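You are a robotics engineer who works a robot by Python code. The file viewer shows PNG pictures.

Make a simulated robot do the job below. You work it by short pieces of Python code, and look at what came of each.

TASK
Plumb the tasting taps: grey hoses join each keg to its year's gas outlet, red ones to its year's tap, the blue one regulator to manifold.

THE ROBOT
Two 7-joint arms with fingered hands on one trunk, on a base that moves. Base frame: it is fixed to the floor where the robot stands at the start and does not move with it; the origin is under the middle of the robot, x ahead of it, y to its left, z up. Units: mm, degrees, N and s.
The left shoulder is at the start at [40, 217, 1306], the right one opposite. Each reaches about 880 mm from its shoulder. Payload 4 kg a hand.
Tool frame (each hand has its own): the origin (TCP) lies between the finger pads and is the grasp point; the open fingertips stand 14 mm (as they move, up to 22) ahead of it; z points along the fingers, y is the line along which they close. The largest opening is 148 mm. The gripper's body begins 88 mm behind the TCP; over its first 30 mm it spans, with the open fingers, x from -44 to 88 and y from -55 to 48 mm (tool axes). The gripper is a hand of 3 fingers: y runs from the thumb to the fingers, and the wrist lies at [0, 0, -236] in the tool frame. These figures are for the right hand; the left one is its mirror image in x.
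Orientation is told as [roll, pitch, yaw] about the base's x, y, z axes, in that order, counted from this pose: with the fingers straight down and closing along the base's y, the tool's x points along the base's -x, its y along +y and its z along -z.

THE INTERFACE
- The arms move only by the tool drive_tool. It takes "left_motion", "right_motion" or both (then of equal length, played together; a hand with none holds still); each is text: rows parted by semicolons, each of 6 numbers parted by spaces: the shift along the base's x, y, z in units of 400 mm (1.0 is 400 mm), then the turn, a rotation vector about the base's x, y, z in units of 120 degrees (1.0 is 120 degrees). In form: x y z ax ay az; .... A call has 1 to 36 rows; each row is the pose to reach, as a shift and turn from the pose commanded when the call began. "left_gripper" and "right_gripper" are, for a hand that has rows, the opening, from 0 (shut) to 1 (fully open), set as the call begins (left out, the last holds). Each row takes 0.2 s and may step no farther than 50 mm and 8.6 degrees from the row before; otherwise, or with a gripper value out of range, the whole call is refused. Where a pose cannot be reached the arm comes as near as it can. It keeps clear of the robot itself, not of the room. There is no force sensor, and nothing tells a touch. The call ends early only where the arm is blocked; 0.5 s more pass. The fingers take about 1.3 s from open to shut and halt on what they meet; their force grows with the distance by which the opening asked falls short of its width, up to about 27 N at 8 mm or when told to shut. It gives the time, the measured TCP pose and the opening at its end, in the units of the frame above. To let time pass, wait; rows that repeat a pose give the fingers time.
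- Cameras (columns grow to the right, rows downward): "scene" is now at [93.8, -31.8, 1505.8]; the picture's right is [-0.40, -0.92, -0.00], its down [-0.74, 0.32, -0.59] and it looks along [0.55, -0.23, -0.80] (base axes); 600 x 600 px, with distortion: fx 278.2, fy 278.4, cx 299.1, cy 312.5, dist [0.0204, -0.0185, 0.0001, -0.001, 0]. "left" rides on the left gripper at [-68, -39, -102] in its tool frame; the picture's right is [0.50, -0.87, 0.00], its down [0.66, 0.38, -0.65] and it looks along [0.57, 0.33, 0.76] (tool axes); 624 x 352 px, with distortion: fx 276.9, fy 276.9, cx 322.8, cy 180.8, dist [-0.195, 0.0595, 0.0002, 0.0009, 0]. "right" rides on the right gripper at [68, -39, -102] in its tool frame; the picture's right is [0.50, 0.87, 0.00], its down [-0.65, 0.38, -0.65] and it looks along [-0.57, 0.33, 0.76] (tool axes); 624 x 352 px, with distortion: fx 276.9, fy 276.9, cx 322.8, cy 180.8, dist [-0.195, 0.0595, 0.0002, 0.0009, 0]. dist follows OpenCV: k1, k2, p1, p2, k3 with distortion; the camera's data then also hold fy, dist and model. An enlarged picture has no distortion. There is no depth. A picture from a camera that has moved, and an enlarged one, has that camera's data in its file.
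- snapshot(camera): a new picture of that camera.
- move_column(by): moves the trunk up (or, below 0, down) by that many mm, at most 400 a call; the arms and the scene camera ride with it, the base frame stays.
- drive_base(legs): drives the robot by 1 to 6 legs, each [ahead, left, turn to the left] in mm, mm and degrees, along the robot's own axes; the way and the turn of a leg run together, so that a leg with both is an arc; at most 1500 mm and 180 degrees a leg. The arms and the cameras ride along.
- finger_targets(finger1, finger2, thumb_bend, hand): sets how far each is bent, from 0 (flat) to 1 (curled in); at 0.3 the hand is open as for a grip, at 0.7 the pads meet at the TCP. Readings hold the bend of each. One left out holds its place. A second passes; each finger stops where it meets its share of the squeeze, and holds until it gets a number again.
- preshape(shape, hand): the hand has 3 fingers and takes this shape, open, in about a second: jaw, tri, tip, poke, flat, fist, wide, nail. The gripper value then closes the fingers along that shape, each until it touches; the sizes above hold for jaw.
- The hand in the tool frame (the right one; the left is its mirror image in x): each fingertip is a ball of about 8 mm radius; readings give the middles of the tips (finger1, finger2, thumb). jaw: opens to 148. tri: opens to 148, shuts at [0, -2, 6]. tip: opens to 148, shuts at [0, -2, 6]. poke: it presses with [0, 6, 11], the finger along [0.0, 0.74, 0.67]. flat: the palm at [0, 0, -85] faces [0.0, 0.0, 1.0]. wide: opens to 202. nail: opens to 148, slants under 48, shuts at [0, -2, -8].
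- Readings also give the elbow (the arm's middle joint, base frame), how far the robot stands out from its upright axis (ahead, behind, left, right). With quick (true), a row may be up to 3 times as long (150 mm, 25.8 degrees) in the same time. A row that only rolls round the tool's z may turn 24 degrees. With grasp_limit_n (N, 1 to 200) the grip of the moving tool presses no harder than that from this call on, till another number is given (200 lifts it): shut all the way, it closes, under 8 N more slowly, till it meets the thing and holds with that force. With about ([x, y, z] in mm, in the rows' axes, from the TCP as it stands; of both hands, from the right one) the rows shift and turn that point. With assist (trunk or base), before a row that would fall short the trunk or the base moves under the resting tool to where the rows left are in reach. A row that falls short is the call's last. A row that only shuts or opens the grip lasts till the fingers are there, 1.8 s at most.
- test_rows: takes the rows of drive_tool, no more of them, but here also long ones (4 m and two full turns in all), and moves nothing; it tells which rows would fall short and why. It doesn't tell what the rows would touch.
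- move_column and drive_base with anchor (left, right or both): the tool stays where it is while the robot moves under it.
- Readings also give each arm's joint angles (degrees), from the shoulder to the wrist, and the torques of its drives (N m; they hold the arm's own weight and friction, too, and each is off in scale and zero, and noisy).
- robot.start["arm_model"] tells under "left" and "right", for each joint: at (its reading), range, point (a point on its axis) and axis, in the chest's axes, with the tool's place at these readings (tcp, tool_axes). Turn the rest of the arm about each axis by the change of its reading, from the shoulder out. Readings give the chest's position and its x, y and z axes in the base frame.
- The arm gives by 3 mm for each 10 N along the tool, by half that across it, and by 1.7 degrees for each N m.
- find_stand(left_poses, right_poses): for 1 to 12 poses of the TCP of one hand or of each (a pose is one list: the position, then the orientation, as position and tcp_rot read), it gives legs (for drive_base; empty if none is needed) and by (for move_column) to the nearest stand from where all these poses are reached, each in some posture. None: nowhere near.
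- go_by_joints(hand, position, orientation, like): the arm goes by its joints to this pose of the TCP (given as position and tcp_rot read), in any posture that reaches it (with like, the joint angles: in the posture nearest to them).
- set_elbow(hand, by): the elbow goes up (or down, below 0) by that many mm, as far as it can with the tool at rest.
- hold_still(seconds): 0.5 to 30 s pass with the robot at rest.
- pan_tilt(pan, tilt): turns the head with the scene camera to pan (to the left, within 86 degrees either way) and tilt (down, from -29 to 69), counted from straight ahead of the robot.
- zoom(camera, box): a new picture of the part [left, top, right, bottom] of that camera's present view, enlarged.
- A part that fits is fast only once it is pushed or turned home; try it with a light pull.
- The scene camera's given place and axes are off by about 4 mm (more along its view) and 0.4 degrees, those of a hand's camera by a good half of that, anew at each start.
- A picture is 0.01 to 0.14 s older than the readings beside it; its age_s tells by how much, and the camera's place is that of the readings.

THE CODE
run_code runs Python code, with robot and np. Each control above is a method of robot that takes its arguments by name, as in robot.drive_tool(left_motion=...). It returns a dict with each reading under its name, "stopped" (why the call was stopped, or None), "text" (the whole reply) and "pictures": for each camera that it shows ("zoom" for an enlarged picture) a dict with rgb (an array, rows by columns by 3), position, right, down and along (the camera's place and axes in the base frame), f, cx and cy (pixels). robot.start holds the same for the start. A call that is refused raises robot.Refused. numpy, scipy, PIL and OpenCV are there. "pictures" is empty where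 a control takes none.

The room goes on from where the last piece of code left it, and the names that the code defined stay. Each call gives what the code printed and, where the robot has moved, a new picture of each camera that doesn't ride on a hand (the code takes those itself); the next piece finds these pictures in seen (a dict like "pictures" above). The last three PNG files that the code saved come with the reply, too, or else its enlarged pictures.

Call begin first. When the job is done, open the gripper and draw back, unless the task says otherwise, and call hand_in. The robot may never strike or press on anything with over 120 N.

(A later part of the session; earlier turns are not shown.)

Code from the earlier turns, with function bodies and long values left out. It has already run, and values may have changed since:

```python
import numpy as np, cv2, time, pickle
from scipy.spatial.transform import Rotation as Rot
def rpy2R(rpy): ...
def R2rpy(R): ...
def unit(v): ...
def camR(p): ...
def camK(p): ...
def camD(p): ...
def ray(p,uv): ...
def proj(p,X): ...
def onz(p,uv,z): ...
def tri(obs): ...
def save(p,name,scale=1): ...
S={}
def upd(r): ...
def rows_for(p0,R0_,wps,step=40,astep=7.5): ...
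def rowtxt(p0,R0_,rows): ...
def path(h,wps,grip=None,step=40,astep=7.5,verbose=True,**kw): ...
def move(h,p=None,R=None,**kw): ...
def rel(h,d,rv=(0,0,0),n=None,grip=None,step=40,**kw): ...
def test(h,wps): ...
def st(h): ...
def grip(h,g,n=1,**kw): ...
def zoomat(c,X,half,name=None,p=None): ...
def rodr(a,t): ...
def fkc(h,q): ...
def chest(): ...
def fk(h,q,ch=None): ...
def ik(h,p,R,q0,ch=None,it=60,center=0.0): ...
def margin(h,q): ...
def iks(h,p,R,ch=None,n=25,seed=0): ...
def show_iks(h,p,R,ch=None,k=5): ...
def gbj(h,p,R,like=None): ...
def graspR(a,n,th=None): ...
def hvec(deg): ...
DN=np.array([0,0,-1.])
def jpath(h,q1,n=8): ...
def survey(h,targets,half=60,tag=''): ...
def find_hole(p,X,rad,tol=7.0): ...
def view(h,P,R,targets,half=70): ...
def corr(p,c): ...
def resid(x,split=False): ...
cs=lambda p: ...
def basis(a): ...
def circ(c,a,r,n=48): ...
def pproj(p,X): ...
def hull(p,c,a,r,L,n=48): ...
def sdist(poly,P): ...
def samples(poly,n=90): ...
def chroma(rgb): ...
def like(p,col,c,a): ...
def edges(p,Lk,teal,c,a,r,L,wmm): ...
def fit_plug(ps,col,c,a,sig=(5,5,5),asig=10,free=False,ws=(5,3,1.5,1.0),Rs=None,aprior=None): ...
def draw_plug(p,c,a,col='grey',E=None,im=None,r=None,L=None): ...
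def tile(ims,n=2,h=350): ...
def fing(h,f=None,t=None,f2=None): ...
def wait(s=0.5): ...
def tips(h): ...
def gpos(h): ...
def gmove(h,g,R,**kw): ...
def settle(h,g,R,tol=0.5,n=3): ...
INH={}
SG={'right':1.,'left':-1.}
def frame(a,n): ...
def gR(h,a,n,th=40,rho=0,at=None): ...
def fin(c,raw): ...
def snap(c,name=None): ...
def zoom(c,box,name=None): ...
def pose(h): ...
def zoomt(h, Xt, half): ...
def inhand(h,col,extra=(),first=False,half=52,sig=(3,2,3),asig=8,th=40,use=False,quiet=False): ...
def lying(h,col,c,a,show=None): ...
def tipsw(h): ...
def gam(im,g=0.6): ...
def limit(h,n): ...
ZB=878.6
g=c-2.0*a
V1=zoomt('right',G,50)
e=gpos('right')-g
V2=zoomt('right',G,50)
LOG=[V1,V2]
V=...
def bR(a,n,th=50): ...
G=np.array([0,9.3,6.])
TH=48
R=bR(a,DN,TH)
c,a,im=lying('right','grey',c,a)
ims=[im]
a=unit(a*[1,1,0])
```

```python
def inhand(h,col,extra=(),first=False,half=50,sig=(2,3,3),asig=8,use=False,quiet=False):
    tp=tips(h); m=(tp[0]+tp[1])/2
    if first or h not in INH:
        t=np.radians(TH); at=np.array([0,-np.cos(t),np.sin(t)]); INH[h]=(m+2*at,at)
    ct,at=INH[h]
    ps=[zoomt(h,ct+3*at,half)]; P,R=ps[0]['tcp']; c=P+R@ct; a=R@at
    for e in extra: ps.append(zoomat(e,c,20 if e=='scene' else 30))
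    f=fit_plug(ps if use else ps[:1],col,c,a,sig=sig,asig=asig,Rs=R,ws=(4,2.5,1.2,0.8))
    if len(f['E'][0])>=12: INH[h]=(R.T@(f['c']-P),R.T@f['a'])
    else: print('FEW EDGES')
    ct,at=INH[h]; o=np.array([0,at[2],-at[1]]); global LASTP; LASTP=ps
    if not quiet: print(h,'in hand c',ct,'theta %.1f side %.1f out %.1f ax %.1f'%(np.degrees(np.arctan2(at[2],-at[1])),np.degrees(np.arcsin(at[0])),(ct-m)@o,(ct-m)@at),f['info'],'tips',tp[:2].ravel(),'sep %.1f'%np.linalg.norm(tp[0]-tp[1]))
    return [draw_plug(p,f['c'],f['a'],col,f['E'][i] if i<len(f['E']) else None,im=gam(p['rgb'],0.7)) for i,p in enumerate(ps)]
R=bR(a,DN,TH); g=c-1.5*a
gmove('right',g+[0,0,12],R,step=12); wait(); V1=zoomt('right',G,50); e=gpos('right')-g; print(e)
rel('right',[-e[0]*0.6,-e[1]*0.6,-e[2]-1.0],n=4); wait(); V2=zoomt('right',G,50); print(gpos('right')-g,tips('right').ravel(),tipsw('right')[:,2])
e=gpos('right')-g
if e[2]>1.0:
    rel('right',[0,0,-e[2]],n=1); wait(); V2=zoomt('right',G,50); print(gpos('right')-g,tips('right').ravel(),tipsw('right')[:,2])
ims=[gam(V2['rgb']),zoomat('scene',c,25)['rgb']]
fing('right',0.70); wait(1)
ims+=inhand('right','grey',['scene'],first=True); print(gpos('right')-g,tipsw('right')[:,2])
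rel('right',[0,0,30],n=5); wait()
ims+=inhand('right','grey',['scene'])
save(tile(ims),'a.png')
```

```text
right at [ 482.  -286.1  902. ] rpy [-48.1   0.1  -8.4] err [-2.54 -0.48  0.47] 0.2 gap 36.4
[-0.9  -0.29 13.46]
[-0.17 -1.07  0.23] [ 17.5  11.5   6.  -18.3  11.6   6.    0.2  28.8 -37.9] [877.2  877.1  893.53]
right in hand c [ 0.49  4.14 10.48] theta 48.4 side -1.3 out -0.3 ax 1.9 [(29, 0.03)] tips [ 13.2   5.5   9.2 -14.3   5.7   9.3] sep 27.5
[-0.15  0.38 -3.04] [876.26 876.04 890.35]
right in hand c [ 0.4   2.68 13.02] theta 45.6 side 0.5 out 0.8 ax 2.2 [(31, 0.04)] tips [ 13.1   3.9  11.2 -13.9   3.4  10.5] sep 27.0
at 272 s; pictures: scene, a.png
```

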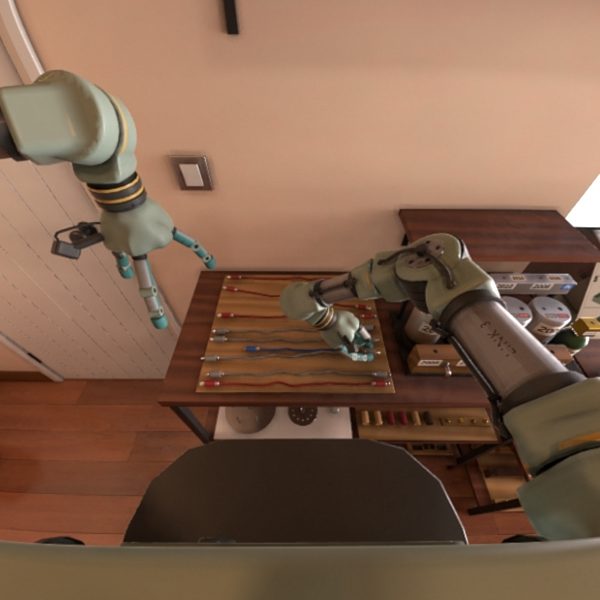

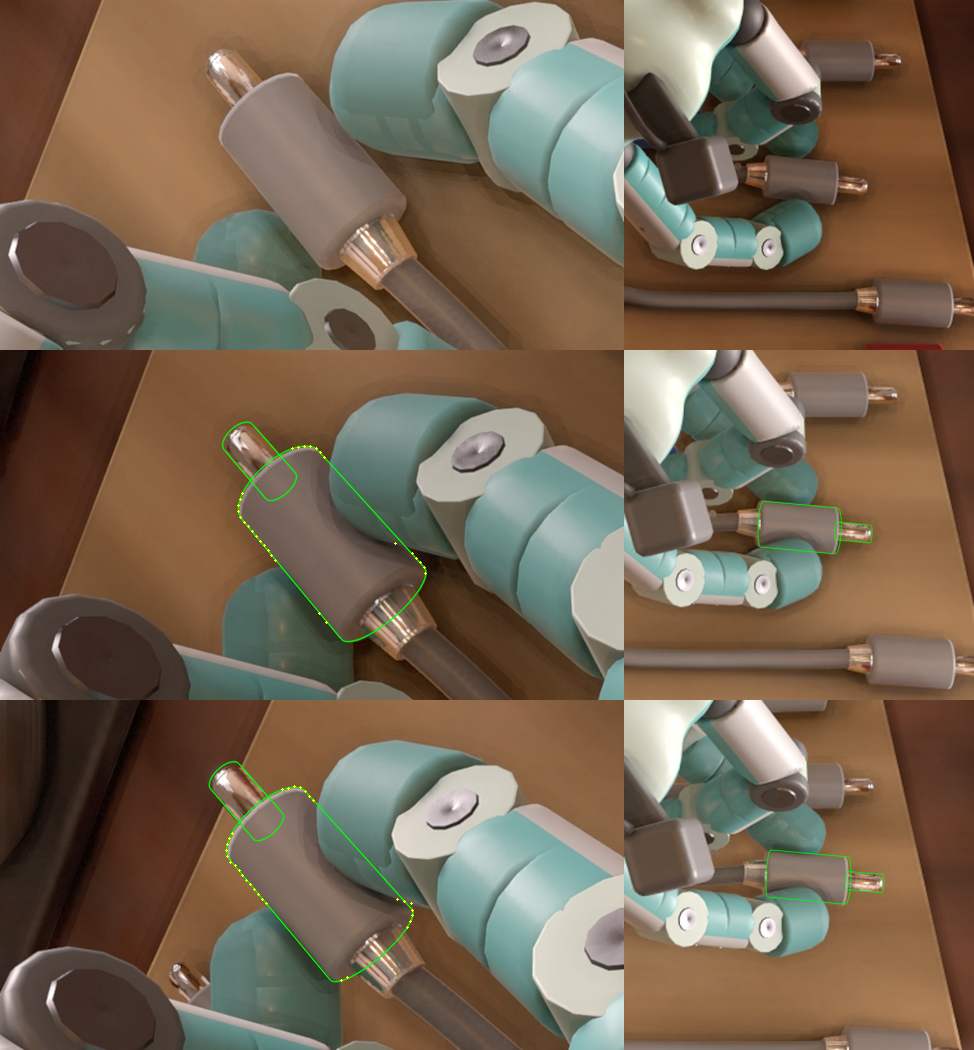

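```python
def oR(h,psi,rho,th=None,yaw=0):
    p_,r_=np.radians([psi,rho]); n=np.array([np.sin(r_),0,-np.cos(r_)]); b=np.array([-np.cos(r_),0,-np.sin(r_)])
    a=np.cos(p_)*np.array([0,-SG[h],0])+np.sin(p_)*b
    return Rot.from_euler('z',yaw,degrees=True).as_matrix()@bR(a,n,TH if th is None else th)
G=np.array([0,3.5,10.])
steps=[(15,25,[485,-280,950]),(35,55,[490,-265,990]),(60,80,[495,-245,1010]),(90,90,[500,-225,1015])]
print(test('right',[(np.array(P)-oR('right',a_,b_)@G,oR('right',a_,b_)) for a_,b_,P in steps]))
ims=[]
for psi,rho,P in steps:
    gmove('right',P,oR('right',psi,rho),step=15,astep=5); wait()
    ims+=inhand('right','grey'); ims.append(zoomat('scene',[490,-100,950],130)['rgb'])
    if abs(INH['right'][1][2]-np.sin(np.radians(TH)))>0.3 or np.linalg.norm(tips('right')[0]-tips('right')[1])<24: break
st('right')
save(tile(ims),'a.png')
```

```text
every row is in reach
right fingertips at the last pose, as now bent (base frame): [[501.0, -210.0, 1015.0], [501.0, -238.0, 1015.0], [487.0, -224.0, 1068.0]]
right at [ 481.3 -272.5  960.4] rpy [-41.1 -24.4 -16.4] err [-0.97  2.58  1.42] 0.3 gap 41.8
right in hand c [ 0.71  1.96 12.08] theta 40.5 side 0.7 out -0.2 ax 2.1 [(17, 0.03)] tips [ 13.1   3.9  11.2 -13.9   3.4  10.5] sep 27.0
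right at [ 483.7 -260.6  996. ] rpy [ -8.8 -42.  -50.7] err [-0.36  0.23 -1.72] 0.2 gap 39.9
FEW EDGES
right in hand c [ 0.71  1.96 12.08] theta 40.5 side 0.7 out 1.7 ax 2.4 [(0, 0)] tips [ 7.8  3.1  9.3 -9.1  2.2  9.2] sep 16.9
right [ 483.7 -260.8  996.1] [ -8.8 -42.  -50.7] gap 40.4 q [99.6, 4.1, -131.8, 104.8, 110.7, -108.0, 100.5] elbow [401.1, -327.1, 1353.6]
at 277 s; pictures: scene, a.png
```

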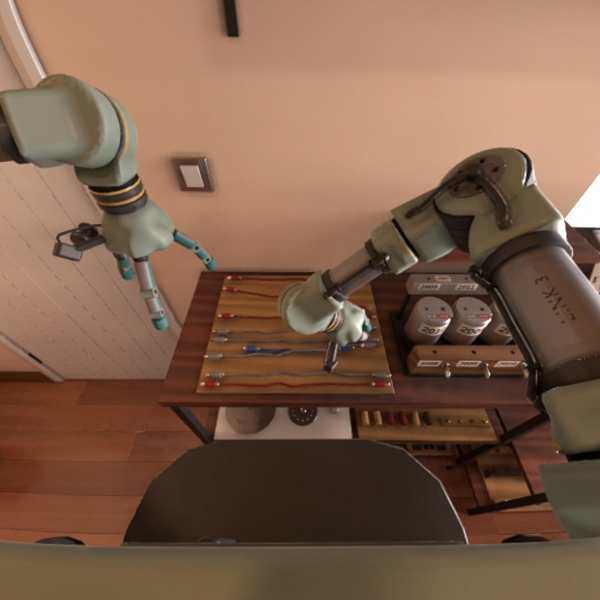

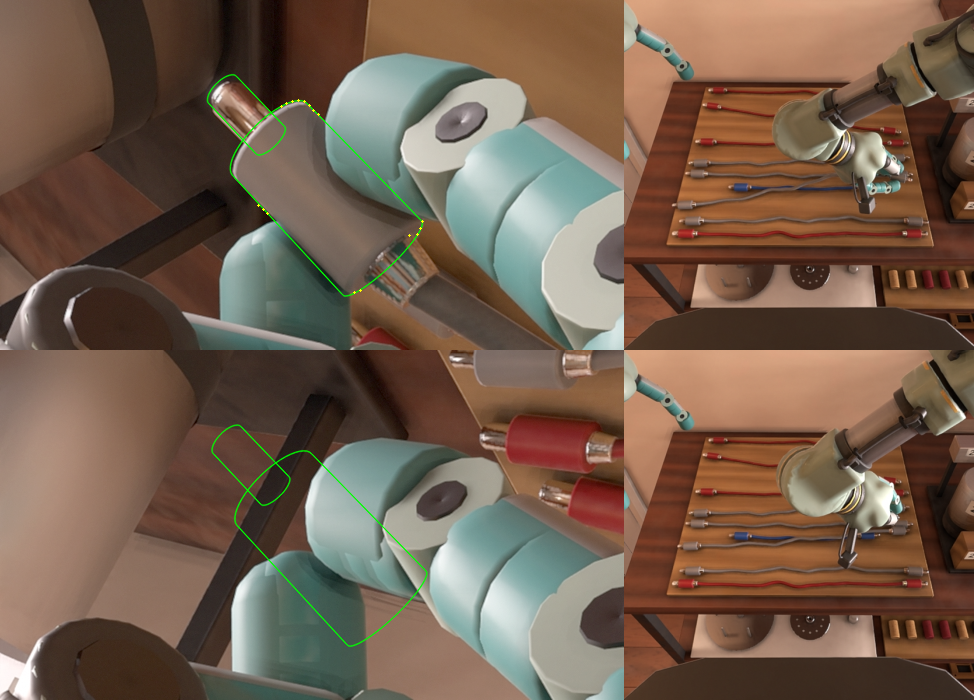

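```python
move('right',[450,-330,1130],[0,0,0]); upd(robot.preshape(shape='jaw',hand='right')); st('right')
BB2=zoomat('scene',[500,-100,875],125,'a.png')
z1=zoomat('scene',[500,-220,875],55); z2=zoomat('scene',[480,30,875],55)
save(np.hstack([z2['rgb'],z1['rgb']]),'b.png')
```

```text
right at [ 450.5 -331.3 1135. ] rpy [ 0.3 -0.4 -0.1] err [ 0.5 -1.3  5. ] 0.5 gap 39.7
right [ 450.6 -331.3 1134.9] [ 0.3 -0.4 -0.1] gap 90.5 q [107.2, 46.7, -102.1, 112.9, 132.8, -103.2, 6.3] elbow [292.7, -566.4, 1386.9]
at 282 s; pictures: scene, a.png, b.png
```

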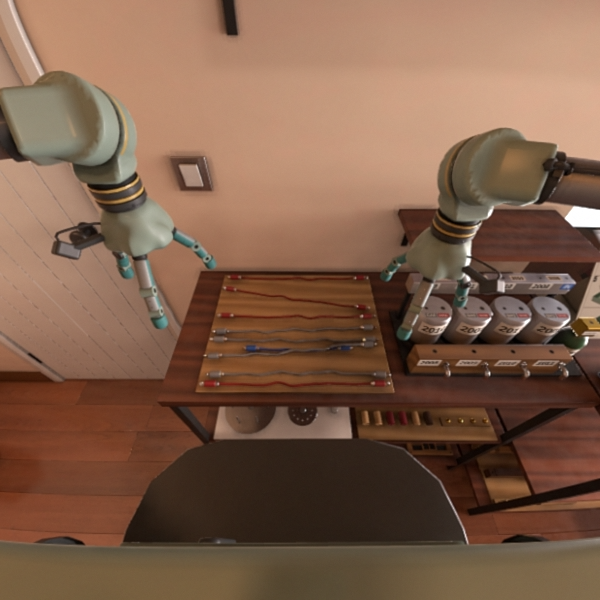

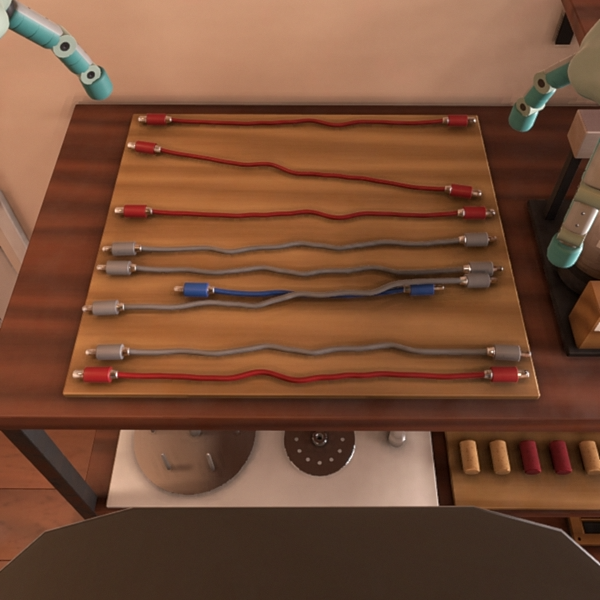

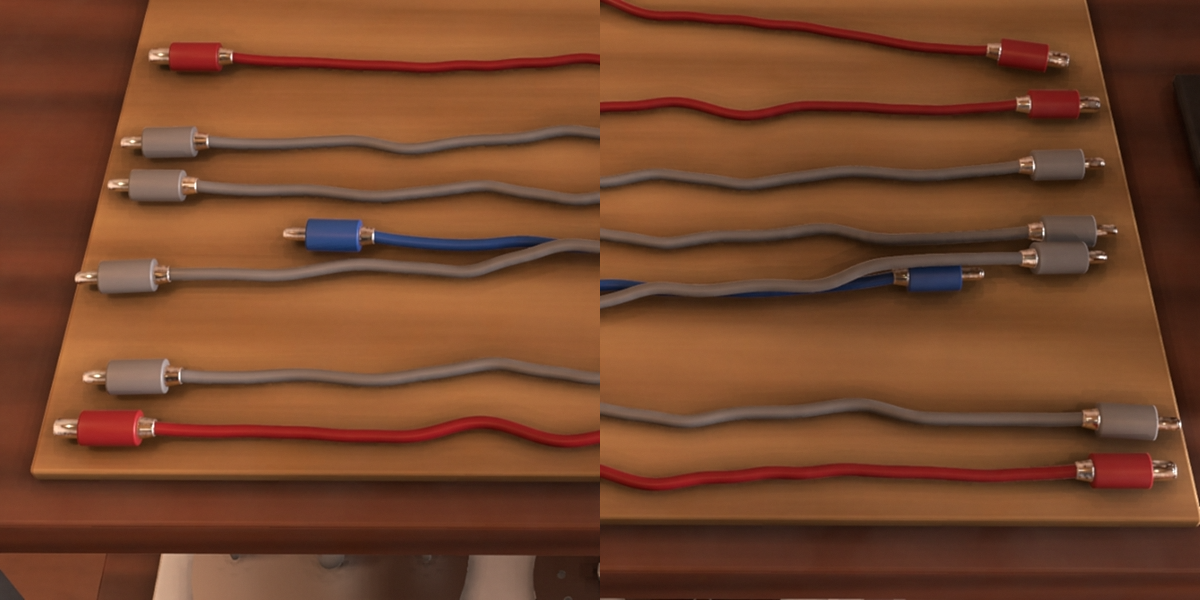

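```python
c=onz(BB2,(106,308),878); print(c)
G=np.array([0,-5.,6])
a=unit([-0.08,1,0])
R=gR('left',a,DN,0,0); print(R2rpy(R))
print(test('left',[(c+[0,0,120],R),(c+[0,0,6],R)]))
R2=Rot.from_euler('z',180,degrees=True).as_matrix()@R; print(R2rpy(R2))
path('left',[(c+[0,0,130]-R@G,R),(c+[0,0,30]-R@G,R)],grip=0.28); wait(); st('left'); print(tips('left'))
c,a,im=lying('left','grey',c,a)
save(tile([im,snap('left')['rgb']]),'a.png')
```

```text
[492.48 113.4  878.  ]
[ 0.    0.   94.57]
every row is in reach
left fingertips at the last pose, as now bent (base frame): [[446.0, 180.0, 879.0], [457.0, 39.0, 879.0], [574.0, 119.0, 879.0]]
[  0.     0.   -85.43]
left at [487.8 111.  915.2] rpy [ 0.2 -0.1 94.4] err [ 0.3 -2.   1.2] 0.3 gap 42.3
left [488.6 110.4 914.4] [ 0.1  0.  94.4] gap 42.3 q [73.5, 41.3, -95.2, 98.6, 101.8, -90.9, -88.2] elbow [325.4, 328.6, 1227.7]
[[-25.2  13.7   5.7]
 [ 24.1  15.5   6.3]
 [ -0.5 -29.    5.8]]
lying [493.65 115.77 878.32] [-0.04  1.    0.01] [(60, 0.04)]
at 286 s; pictures: scene, a.png
```

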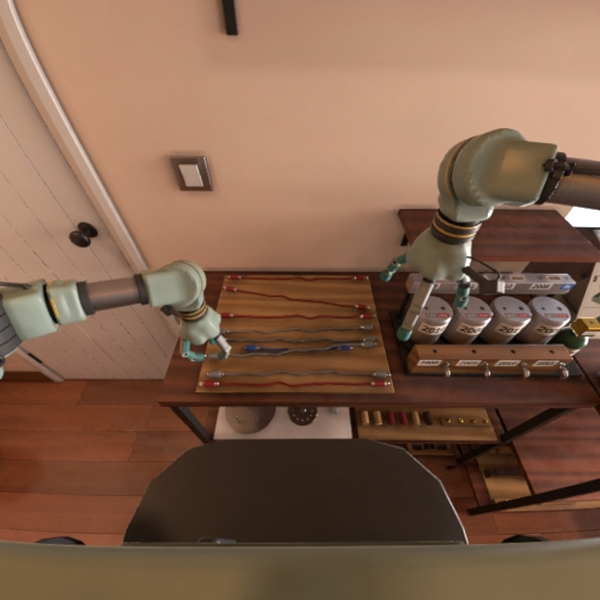

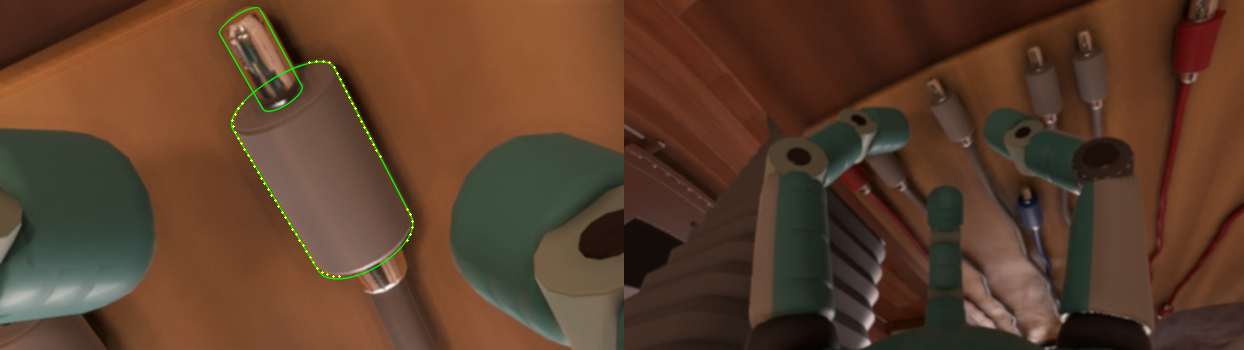

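```python
a=unit(a*[1,1,0]); c[2]=878.3; R=gR('left',a,DN,0,0); G=np.array([0,-6.,6]); g=c
gmove('left',g+[0,0,12],R,step=12); wait(); V1=zoomt('left',G,50); e=gpos('left')-g; print(e)
rel('left',[-e[0]*0.6,-e[1]*0.6,-e[2]+1.5],n=4); wait(); V2=zoomt('left',G,60); print(gpos('left')-g,tips('left').ravel(),tipsw('left')[:,2])
grip('left',0,3); wait(0.5); V3=zoomt('left',G,60); print(gpos('left')-g,tips('left').ravel(),S['left_finger_gap'])
rel('left',[0,0,20],n=4); wait(); V4=zoomt('left',G,60); print(gpos('left')-g,tips('left').ravel(),S['left_finger_gap'])
save(tile([gam(V['rgb']) for V in (V2,V3,V4)]+[zoomat('scene',c,40)['rgb']]),'a.png')
```

```text
left at [487.8 115.2 895.8] rpy [-0.1  0.3 92.3] err [ 0.14 -0.35 -0.5 ] 0.4 gap 42.3
[ 1.56  0.41 11.55]
[-1.08  1.46  2.1 ] [-25.2  13.7   5.7  24.1  15.5   6.3  -0.5 -29.    5.8] [880.59 880.25 880.57]
[-1.2   1.51  2.33] [ -9.6   7.7   3.3   6.    8.6   3.    0.3 -14.8   5.4] 16.8
[-0.1   1.91 22.05] [ -8.6   7.2   3.1   7.2   8.1   3.9   0.3 -14.5   4. ] 15.6
at 294 s; pictures: scene, a.png
```

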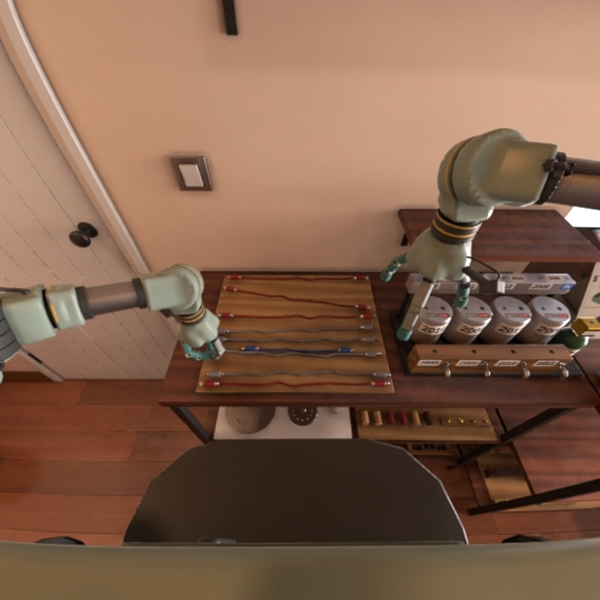

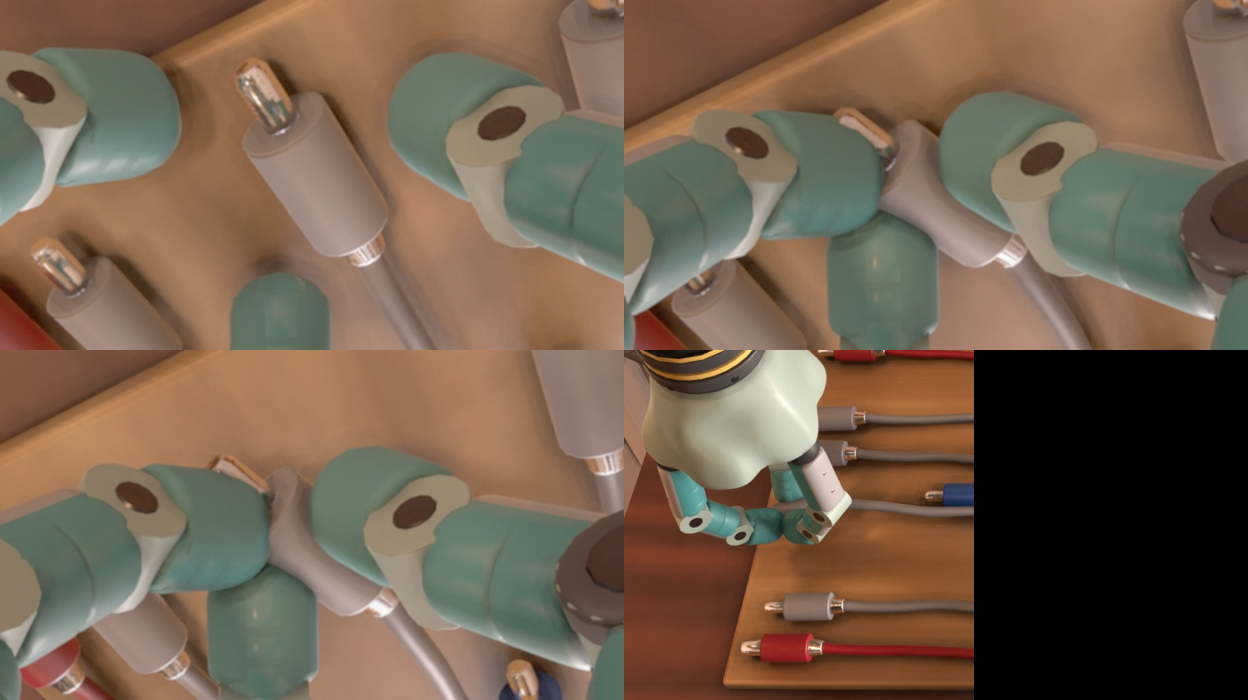

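```python
rel('left',[0,-15,50],n=6); wait(); V4=zoomt('left',G,70); print(tips('left').ravel(),S['left_finger_gap'])
ims=[gam(V4['rgb']),zoomat('scene',[490,-90,920],120)['rgb']]
rel('left',[0,-25,60],n=6); wait(); V4=zoomt('left',G,70); print(tips('left').ravel(),S['left_finger_gap'])
Zs=zoomat('scene',[490,-90,940],120,'b.png')
ims+=[gam(V4['rgb']),snap('right')['rgb']]
save(tile(ims),'a.png')
```

```text
[ -8.6   7.2   3.1   7.2   8.1   3.9   0.3 -14.5   4. ] 15.9
[ -7.2   7.    3.2   7.2   8.1   3.9   0.3 -14.5   4. ] 15.9
at 298 s; pictures: scene, b.png, a.png
```

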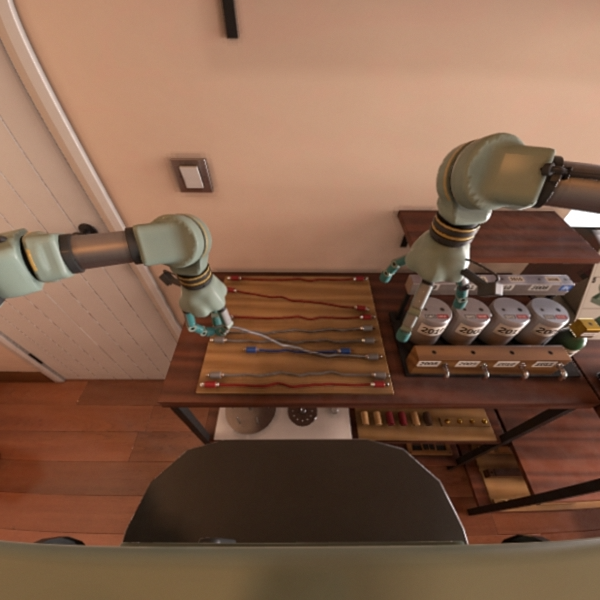

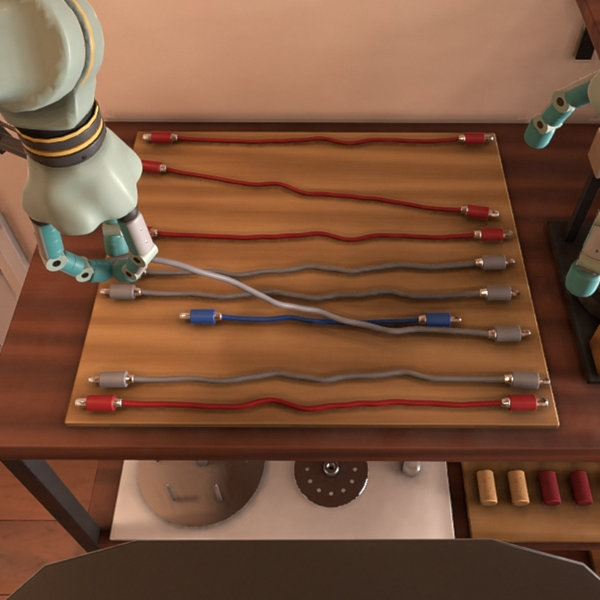

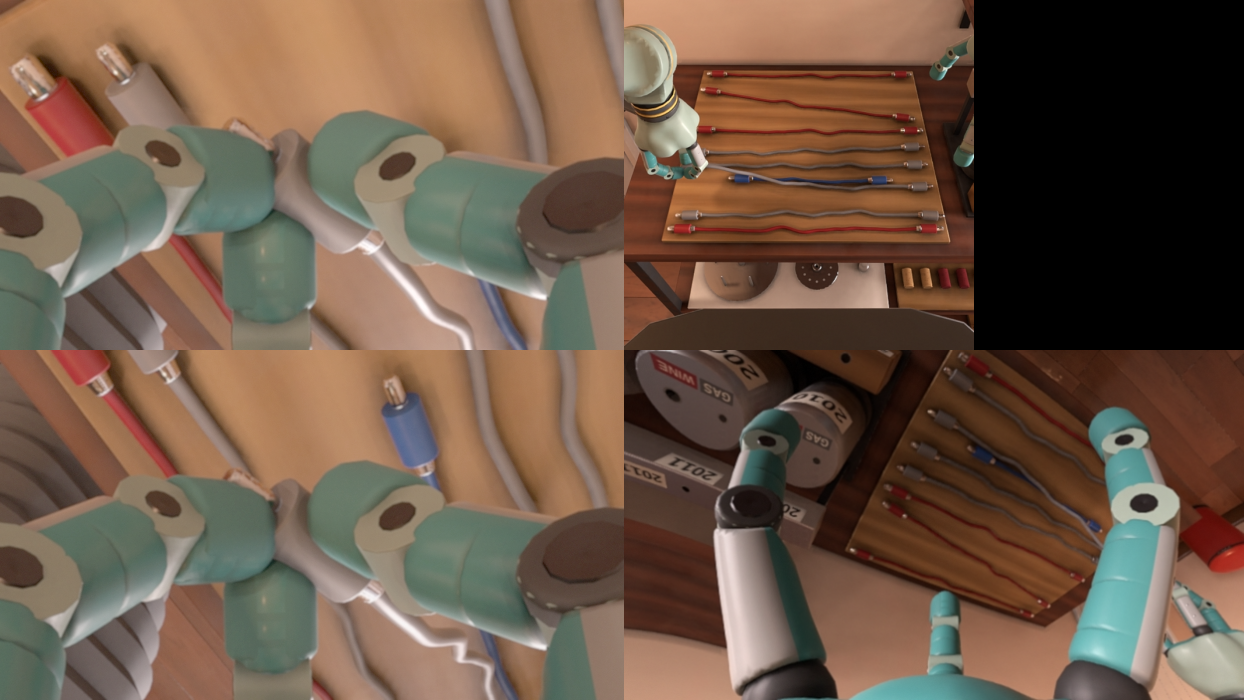

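```python
ims=[]
def lk(tag):
    wait(); V=zoomt('left',G,70); print(tag,tips('left').ravel(),S['left_finger_gap'],S['left_joint torques'][4:],S['left_joint angles'][4:]); ims.append(gam(V['rgb'])); ims.append(zoomat('scene',[490,-90,940],130)['rgb'])
R0l=pose('left')[1]; g0=gpos('left'); print(g0)
for rv,d in [([0,-25,0],[0,0,0]),([0,-50,0],[10,0,0])]:
    gmove('left',g0+d,Rot.from_rotvec(np.radians(rv)).as_matrix()@R0l,astep=5,verbose=False); lk(rv)
gmove('left',g0+[10,-20,0],Rot.from_rotvec(np.radians([0,-50,0])).as_matrix()@Rot.from_rotvec(np.radians([0,0,35])).as_matrix()@R0l,astep=5,verbose=False); lk('bend')
save(tile(ims),'a.png')
```

```text
[ 492.88   76.89 1010.51]
[0, -25, 0] [ -7.2   7.    3.2   7.9   7.4   3.5   0.3 -14.5   4. ] 16.2 [-0.18, 0.19, 0.13] [80.5, -97.2, -60.8]
[0, -50, 0] [ -7.2   7.    3.2   7.9   7.4   3.5  -0.4 -14.5   4.2] 15.9 [-0.51, 0.01, 0.23] [43.4, -106.1, -46.9]
bend [ -7.2   7.    3.2   7.9   7.4   3.5  -0.4 -14.5   4.2] 15.8 [-0.38, -0.13, 0.2] [48.2, -114.4, -14.5]
at 306 s; pictures: scene, a.png
```

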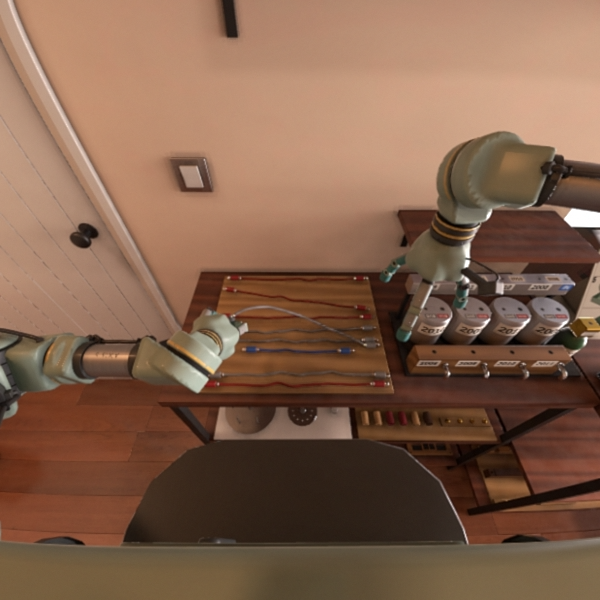

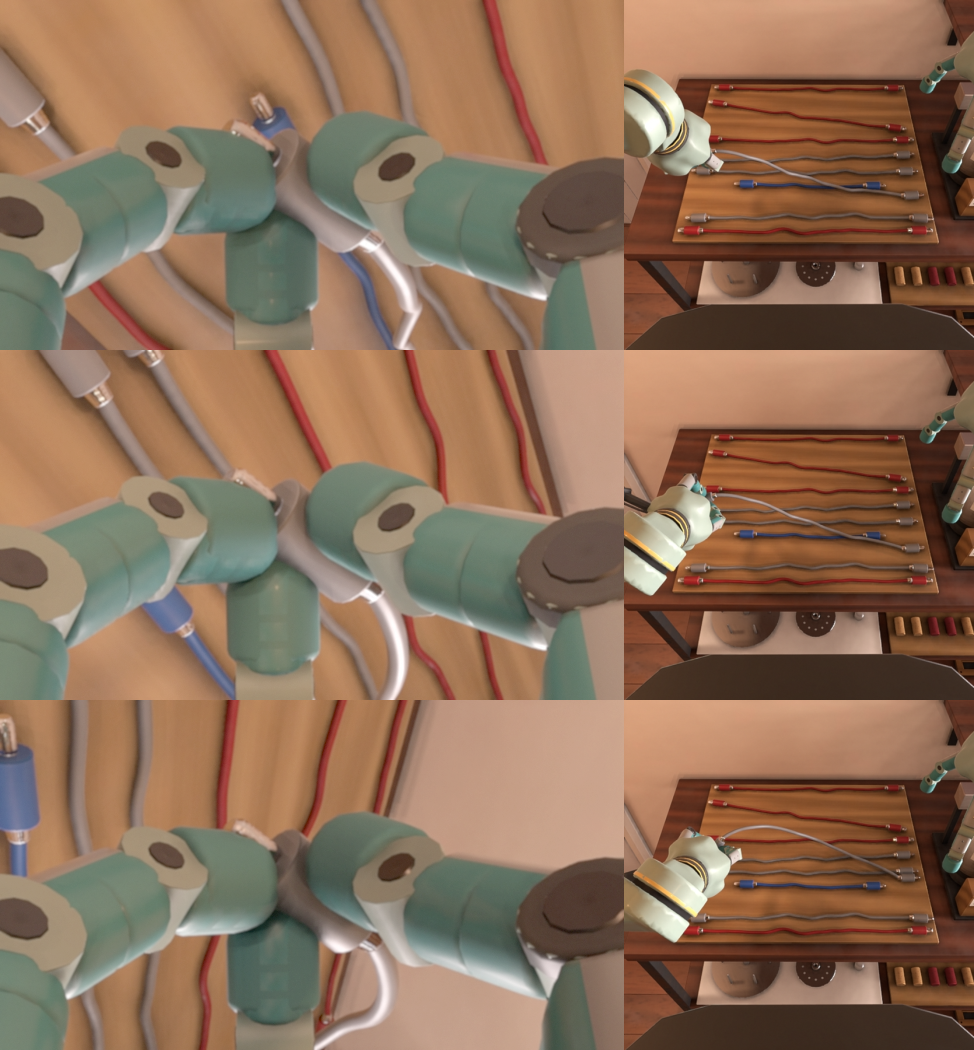

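```python
move('right',[400,-420,1180],[0,0,0],verbose=False)
ims=[]
gmove('left',[490,50,1060],R0l,astep=5,step=20); lk('a')
gmove('left',[470,10,1160],R0l,astep=5,step=20); lk('b')
upd(robot.pan_tilt(pan=0,tilt=42))
Zs=zoomat('scene',[490,-100,1030],150,'b.png'); st('left')
save(tile(ims+[snap('right')['rgb']]),'a.png')
```

```text
left at [ 480.9   47.7 1066.1] rpy [-0.2  0.4 92.4] err [-3.1  -2.08  0.1 ] 0.3 gap 15.8
a [ -6.5   6.6   3.3   9.1   8.1   4.4  -0.4 -12.8   3.4] 15.8 [0.1, 0.29, 0.19] [122.9, -109.3, -71.6]
left at [ 462.3   10.7 1164.7] rpy [ 0.3 -0.2 91.9] err [-1.7   0.92 -1.3 ] 0.6 gap 16.3
b [ -6.5   6.6   3.3   9.1   8.1   4.4   0.2 -12.8   4.2] 16.3 [0.06, 0.35, 0.15] [138.9, -113.4, -64.3]
left [ 462.3   10.7 1164.7] [ 0.3 -0.2 91.9] gap 16.2 q [102.2, 31.2, -90.5, 106.7, 138.9, -113.4, -64.3] elbow [362.7, 273.9, 1385.7]
at 317 s; pictures: scene, b.png, a.png
```

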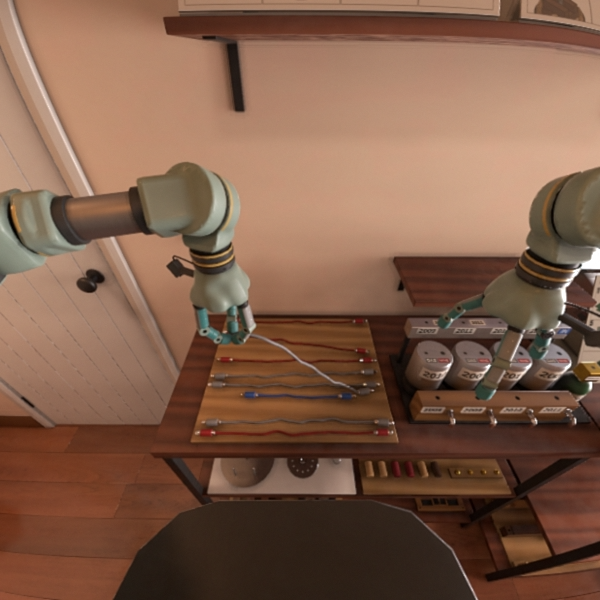

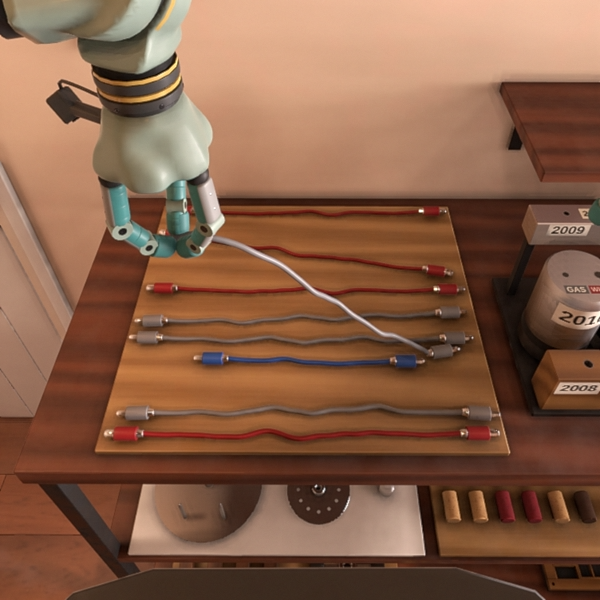

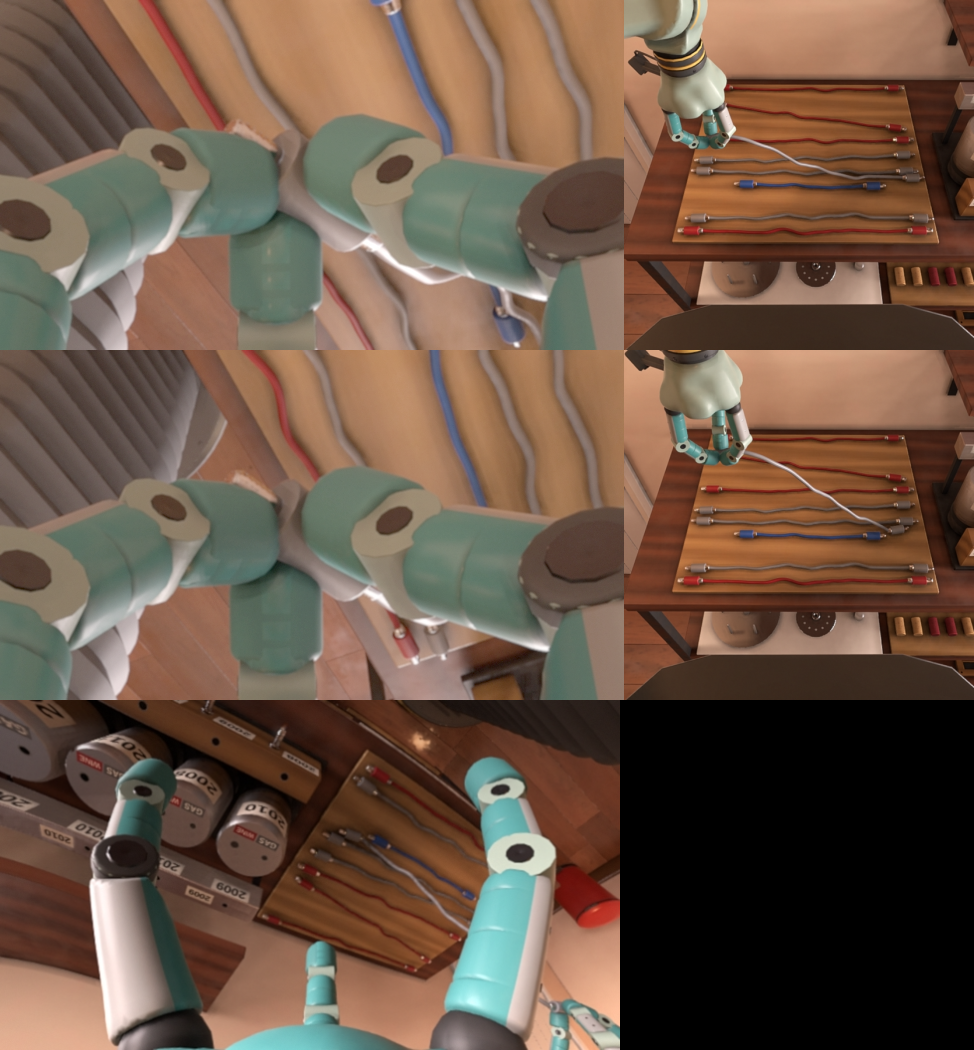

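```python
cs_=onz(Zs,(443,351),879); print(cs_)
ims=[zoomat('scene',cs_,25)['rgb'],zoomat('right',cs_,30)['rgb']]
Rl2=Rot.from_rotvec(np.radians([30,0,0])).as_matrix()@R0l
print(test('left',[(np.array([470,-60,1240]),Rl2),(np.array([470,-100,1300]),Rl2)]))
save(tile(ims),'a.png')
```

```text
[ 516.86 -289.61  879.  ]
left hand would fall short: row 2 (row 2: joint 5 at its end (1 is at the shoulder); short by 69.0 mm and 0.0 degrees; another posture of the arm reaches the last pose; with assist the robot looks for a place from which the rows are in reach)
left fingertips at the last pose, as now bent (base frame): [[463.0, -94.0, 1301.0], [462.0, -106.0, 1293.0], [483.0, -98.0, 1298.0]]
at 317 s; pictures: scene, a.png
```

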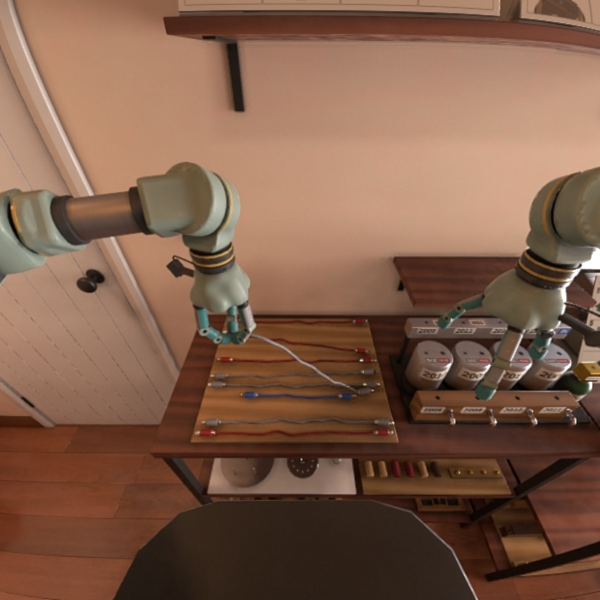

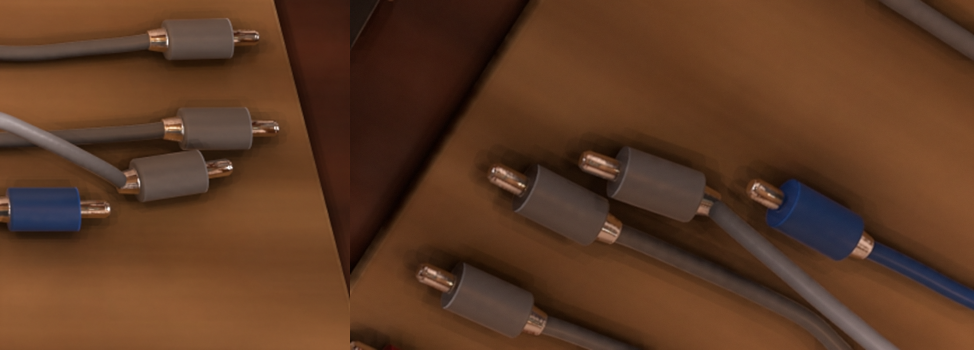

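```python
ims=[]
path('left',[(np.array([465,40,1100])-R0l@G,R0l),(np.array([468,105,960])-R0l@G,R0l)],step=20); wait()
ims.append(zoomat('scene',[490,-90,900],130)['rgb'])
gmove('left',[470,118,900],R0l,step=15); wait()
ims.append(zoomat('scene',[490,-90,900],130)['rgb'])
gmove('left',[470,120,883],R0l,step=8); grip('left',0.3,2); rel('left',[0,0,60]); 
upd(robot.pan_tilt(pan=0,tilt=50))
BB2=zoomat('scene',[500,-100,875],125); ims.append(BB2['rgb'])
save(tile(ims,2,600),'a.png')
```

```text
left at [461.3 104.5 968.1] rpy [-0.5  0.3 92.4] err [-0.7  -0.28  2.1 ] 0.5 gap 16.2
left at [465.5 118.9 904.1] rpy [ 0.   0.3 92. ] err [ 1.5   1.12 -1.9 ] 0.3 gap 16.2
left at [464.6 119.9 890.5] rpy [ 0.   0.2 92.1] err [0.6  0.12 1.5 ] 0.2 gap 16.2
at 327 s; pictures: scene, a.png
```

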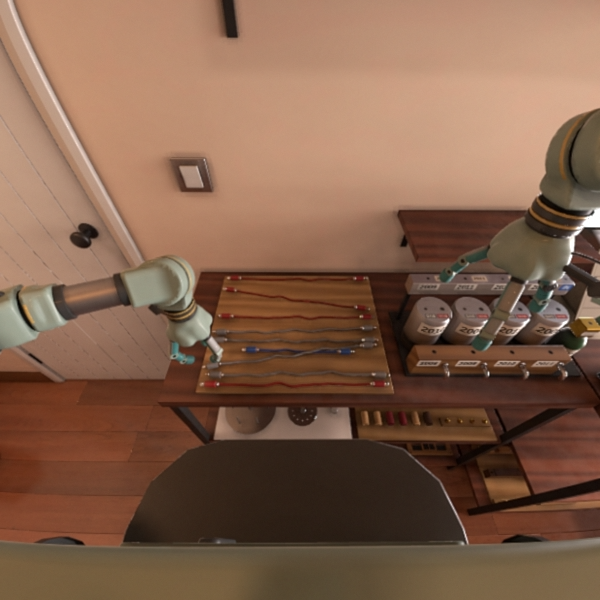

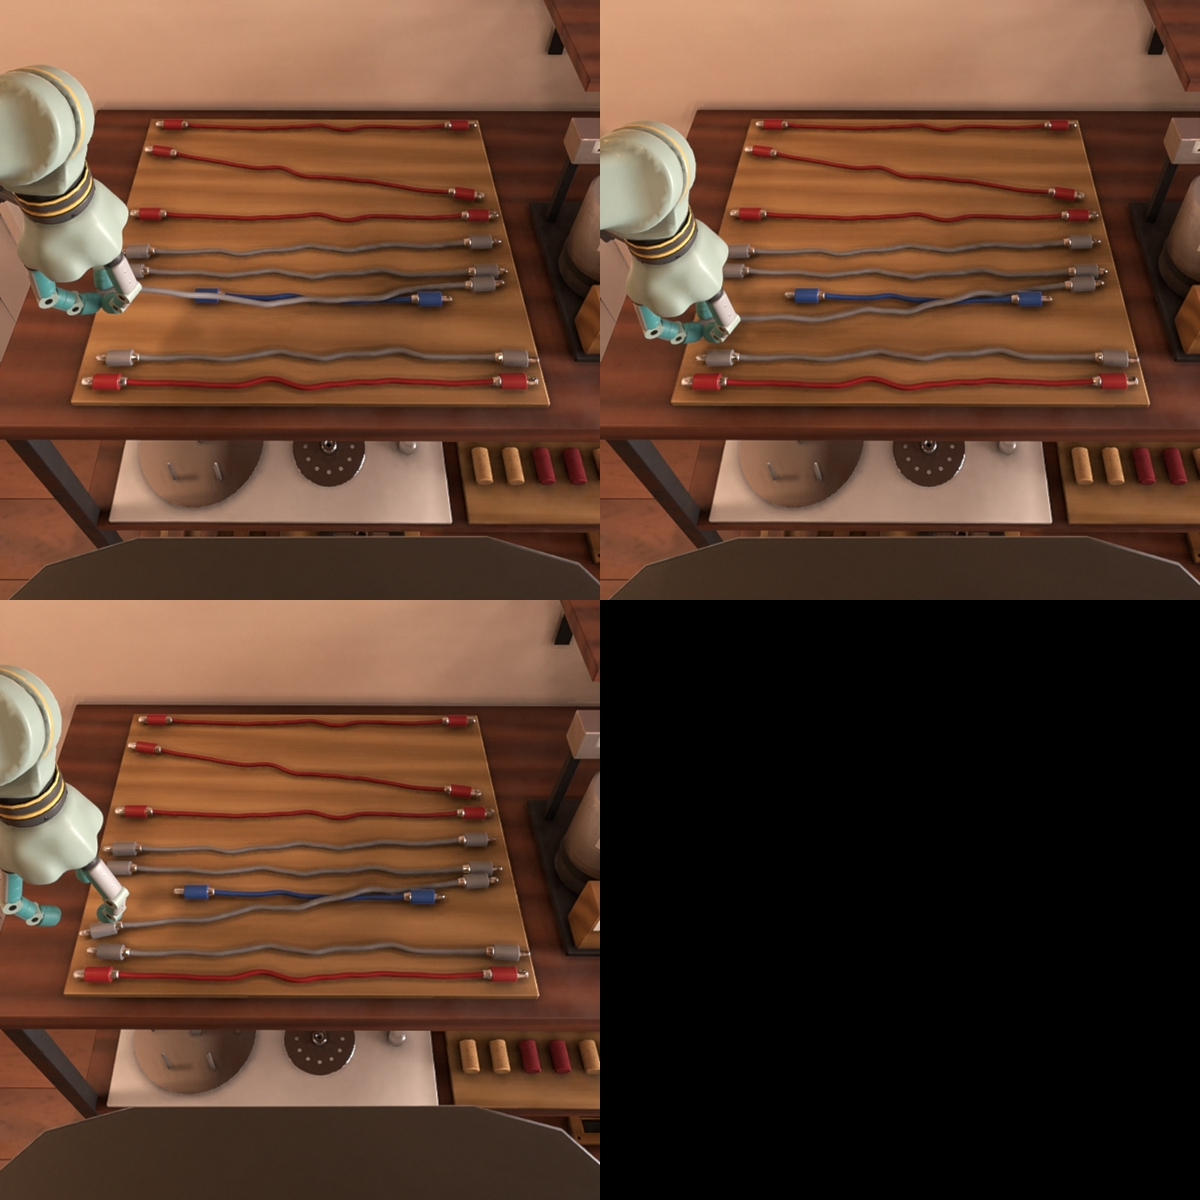

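```python
def hR(h,a,n,th=0,opt=2):
    t=np.radians(th);s=SG[h]*(1 if opt==1 else -1)
    return frame(a,n)@frame([s*np.cos(t),0,np.sin(t)],[-s*np.sin(t),0,np.cos(t)]).T
def an(h,psi,rho,yaw=0):
    p_,r_=np.radians([psi,rho]); n=np.array([np.sin(r_),0,-np.cos(r_)]); b=np.array([-np.cos(r_),0,-np.sin(r_)])
    Z=Rot.from_euler('z',yaw,degrees=True).as_matrix()
    return Z@(np.cos(p_)*np.array([0,-SG[h],0])+np.sin(p_)*b),Z@n
for opt in (2,1):
    print('opt',opt)
    ch=(np.array([0,-100,1305.]),np.eye(3))
    q0=np.array([95,40,-100,100,110,-85,90 if opt==2 else -90])
    for P,psi,rho,yaw in [([480,-270,880],0,0,0),([500,-270,1000],10,30,0),([520,-250,1080],45,60,0),([540,-230,1100],90,90,30),([540,-230,1100],90,90,0)]:
        q0,e=ik('right',P,hR('right',*an('right',psi,rho,yaw),opt=opt),q0,ch,center=0.3,it=100); print(np.round(q0),round(e),np.round(fk('right',q0,ch)[2][3]))
    for ch,P,yaw in [([0,-500,1305],[615,-630,1091],0),([0,-500,1305],[615,-630,1091],30),([-100,-500,1305],[535,-700,1067],20),([-180,-500,1305],[455,-630,1000],20)]:
        print(ch,P,yaw); show_iks('right',P,hR('right',DN,hvec(yaw),opt=opt),(np.array(ch,float),np.eye(3)),3)
```

```text
opt 2
[ 64.  34. -85.  94.  97. -98.  91.] 0 [ 323. -495. 1168.]
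[  66.   42.  -80.  124.   76. -107.  123.] 0 [ 303. -538. 1193.]
[  18.    4.  -19.  136.   30. -117.  100.] 0 [ 178. -333.  969.]
[  6.  17.  -8. 123.  51. -43.  87.] 0 [ 104. -418.  961.]
[  2.  -4. -15. 127. -10. -48. 117.] 0 [  78. -281.  944.]
[0, -500, 1305] [615, -630, 1091] 0
   [  69.   33. -105.  112.    4. -104. -131.] margin 32 elbow [ 333. -889. 1184.]
   [ 39.  31. -65. 112. 120.  81. -34.] margin 32 elbow [ 254. -878. 1062.]
   [ 12.  -5. -12. 112. -10. -42. 116.] margin 18 elbow [ 139. -677.  957.]
[0, -500, 1305] [615, -630, 1091] 30
   [  71.   48. -105.  108.  -38.  -49. -131.] margin 36 elbow [ 284. -966. 1211.]
   [ 18.  21. -16. 108.  50. -32.  86.] margin 36 elbow [ 168. -840.  988.]
   [ 60.  49. -90. 108. 121.  41.  16.] margin 36 elbow [ 264. -970. 1176.]
[-100, -500, 1305] [535, -700, 1067] 20
   [  65.   51. -101.  103.  -37.  -53. -130.] margin 41 elbow [ 164. -979. 1195.]
   [ 15.  20.  -9. 103.  45. -28.  84.] margin 41 elbow [  53. -835.  981.]
   [ 53.  51. -83. 103. 119.  44.  15.] margin 41 elbow [ 139. -980. 1157.]
[-180, -500, 1305] [455, -630, 1000] 20
   [ 41.  38. -74.  94. 112.  43.  10.] margin 50 elbow [  62. -916. 1080.]
   [  58.   38. -101.   94.  -38.  -60. -128.] margin 44 elbow [ 110. -919. 1140.]
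   [ 13.  12. -17.  94.  31. -16.  83.] margin 35 elbow [ -33. -786.  965.]
opt 1
[ 63.  34. -84.  94.  97. -99. -89.] 0 [ 321. -495. 1165.]
[  70.   43.  -86.  124.   76. -103.  -56.] 0 [ 309. -540. 1213.]
[  56.   39.  -75.  136.   47. -120.  -15.] 0 [ 291. -524. 1148.]
[ 31.  50. -57. 123. -22. -36.   2.] 0 [ 180. -580. 1099.]
[ 20.  26. -48. 127. -18. -79.  -7.] 0 [ 173. -454.  997.]
[0, -500, 1305] [615, -630, 1091] 0
   [ 20.  15. -33. 112. -20. -58. -24.] margin 32 elbow [ 181. -792.  979.]
   [ 31.  26. -53. 112. -17. -73.   0.] margin 32 elbow [ 228. -856. 1028.]
   [ 20.  15. -33. 112. 129.  58. 125.] margin 32 elbow [ 181. -792.  979.]
[0, -500, 1305] [615, -630, 1091] 30
   [ 34.  43. -52. 108. -16. -24. -10.] margin 36 elbow [ 212. -944. 1082.]
   [ 48.  47. -72. 108. -33. -32.  20.] margin 36 elbow [ 240. -965. 1134.]
   [ 29.  39. -43. 108.  -1. -21. -31.] margin 36 elbow [ 200. -928. 1058.]
[-100, -500, 1305] [535, -700, 1067] 20
   [ 26.  41. -41. 103. -20. -23. -11.] margin 41 elbow [  84. -940. 1059.]
   [ 35.  47. -56. 103. -33. -30.  13.] margin 41 elbow [ 104. -963. 1096.]
   [ 22.  36. -31. 103.  -3. -21. -36.] margin 41 elbow [  72. -917. 1033.]
[-180, -500, 1305] [455, -630, 1000] 20
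   [ 22.  28. -41.  94. -39. -21.  -6.] margin 50 elbow [   3. -868. 1008.]
   [ 30.  34. -56.  94. -46. -32.  17.] margin 50 elbow [  30. -898. 1042.]
   [ 17.  21. -29.  94. -16. -15. -40.] margin 44 elbow [ -16. -835.  985.]
at 327 s; pictures: none, as the robot has not moved
```

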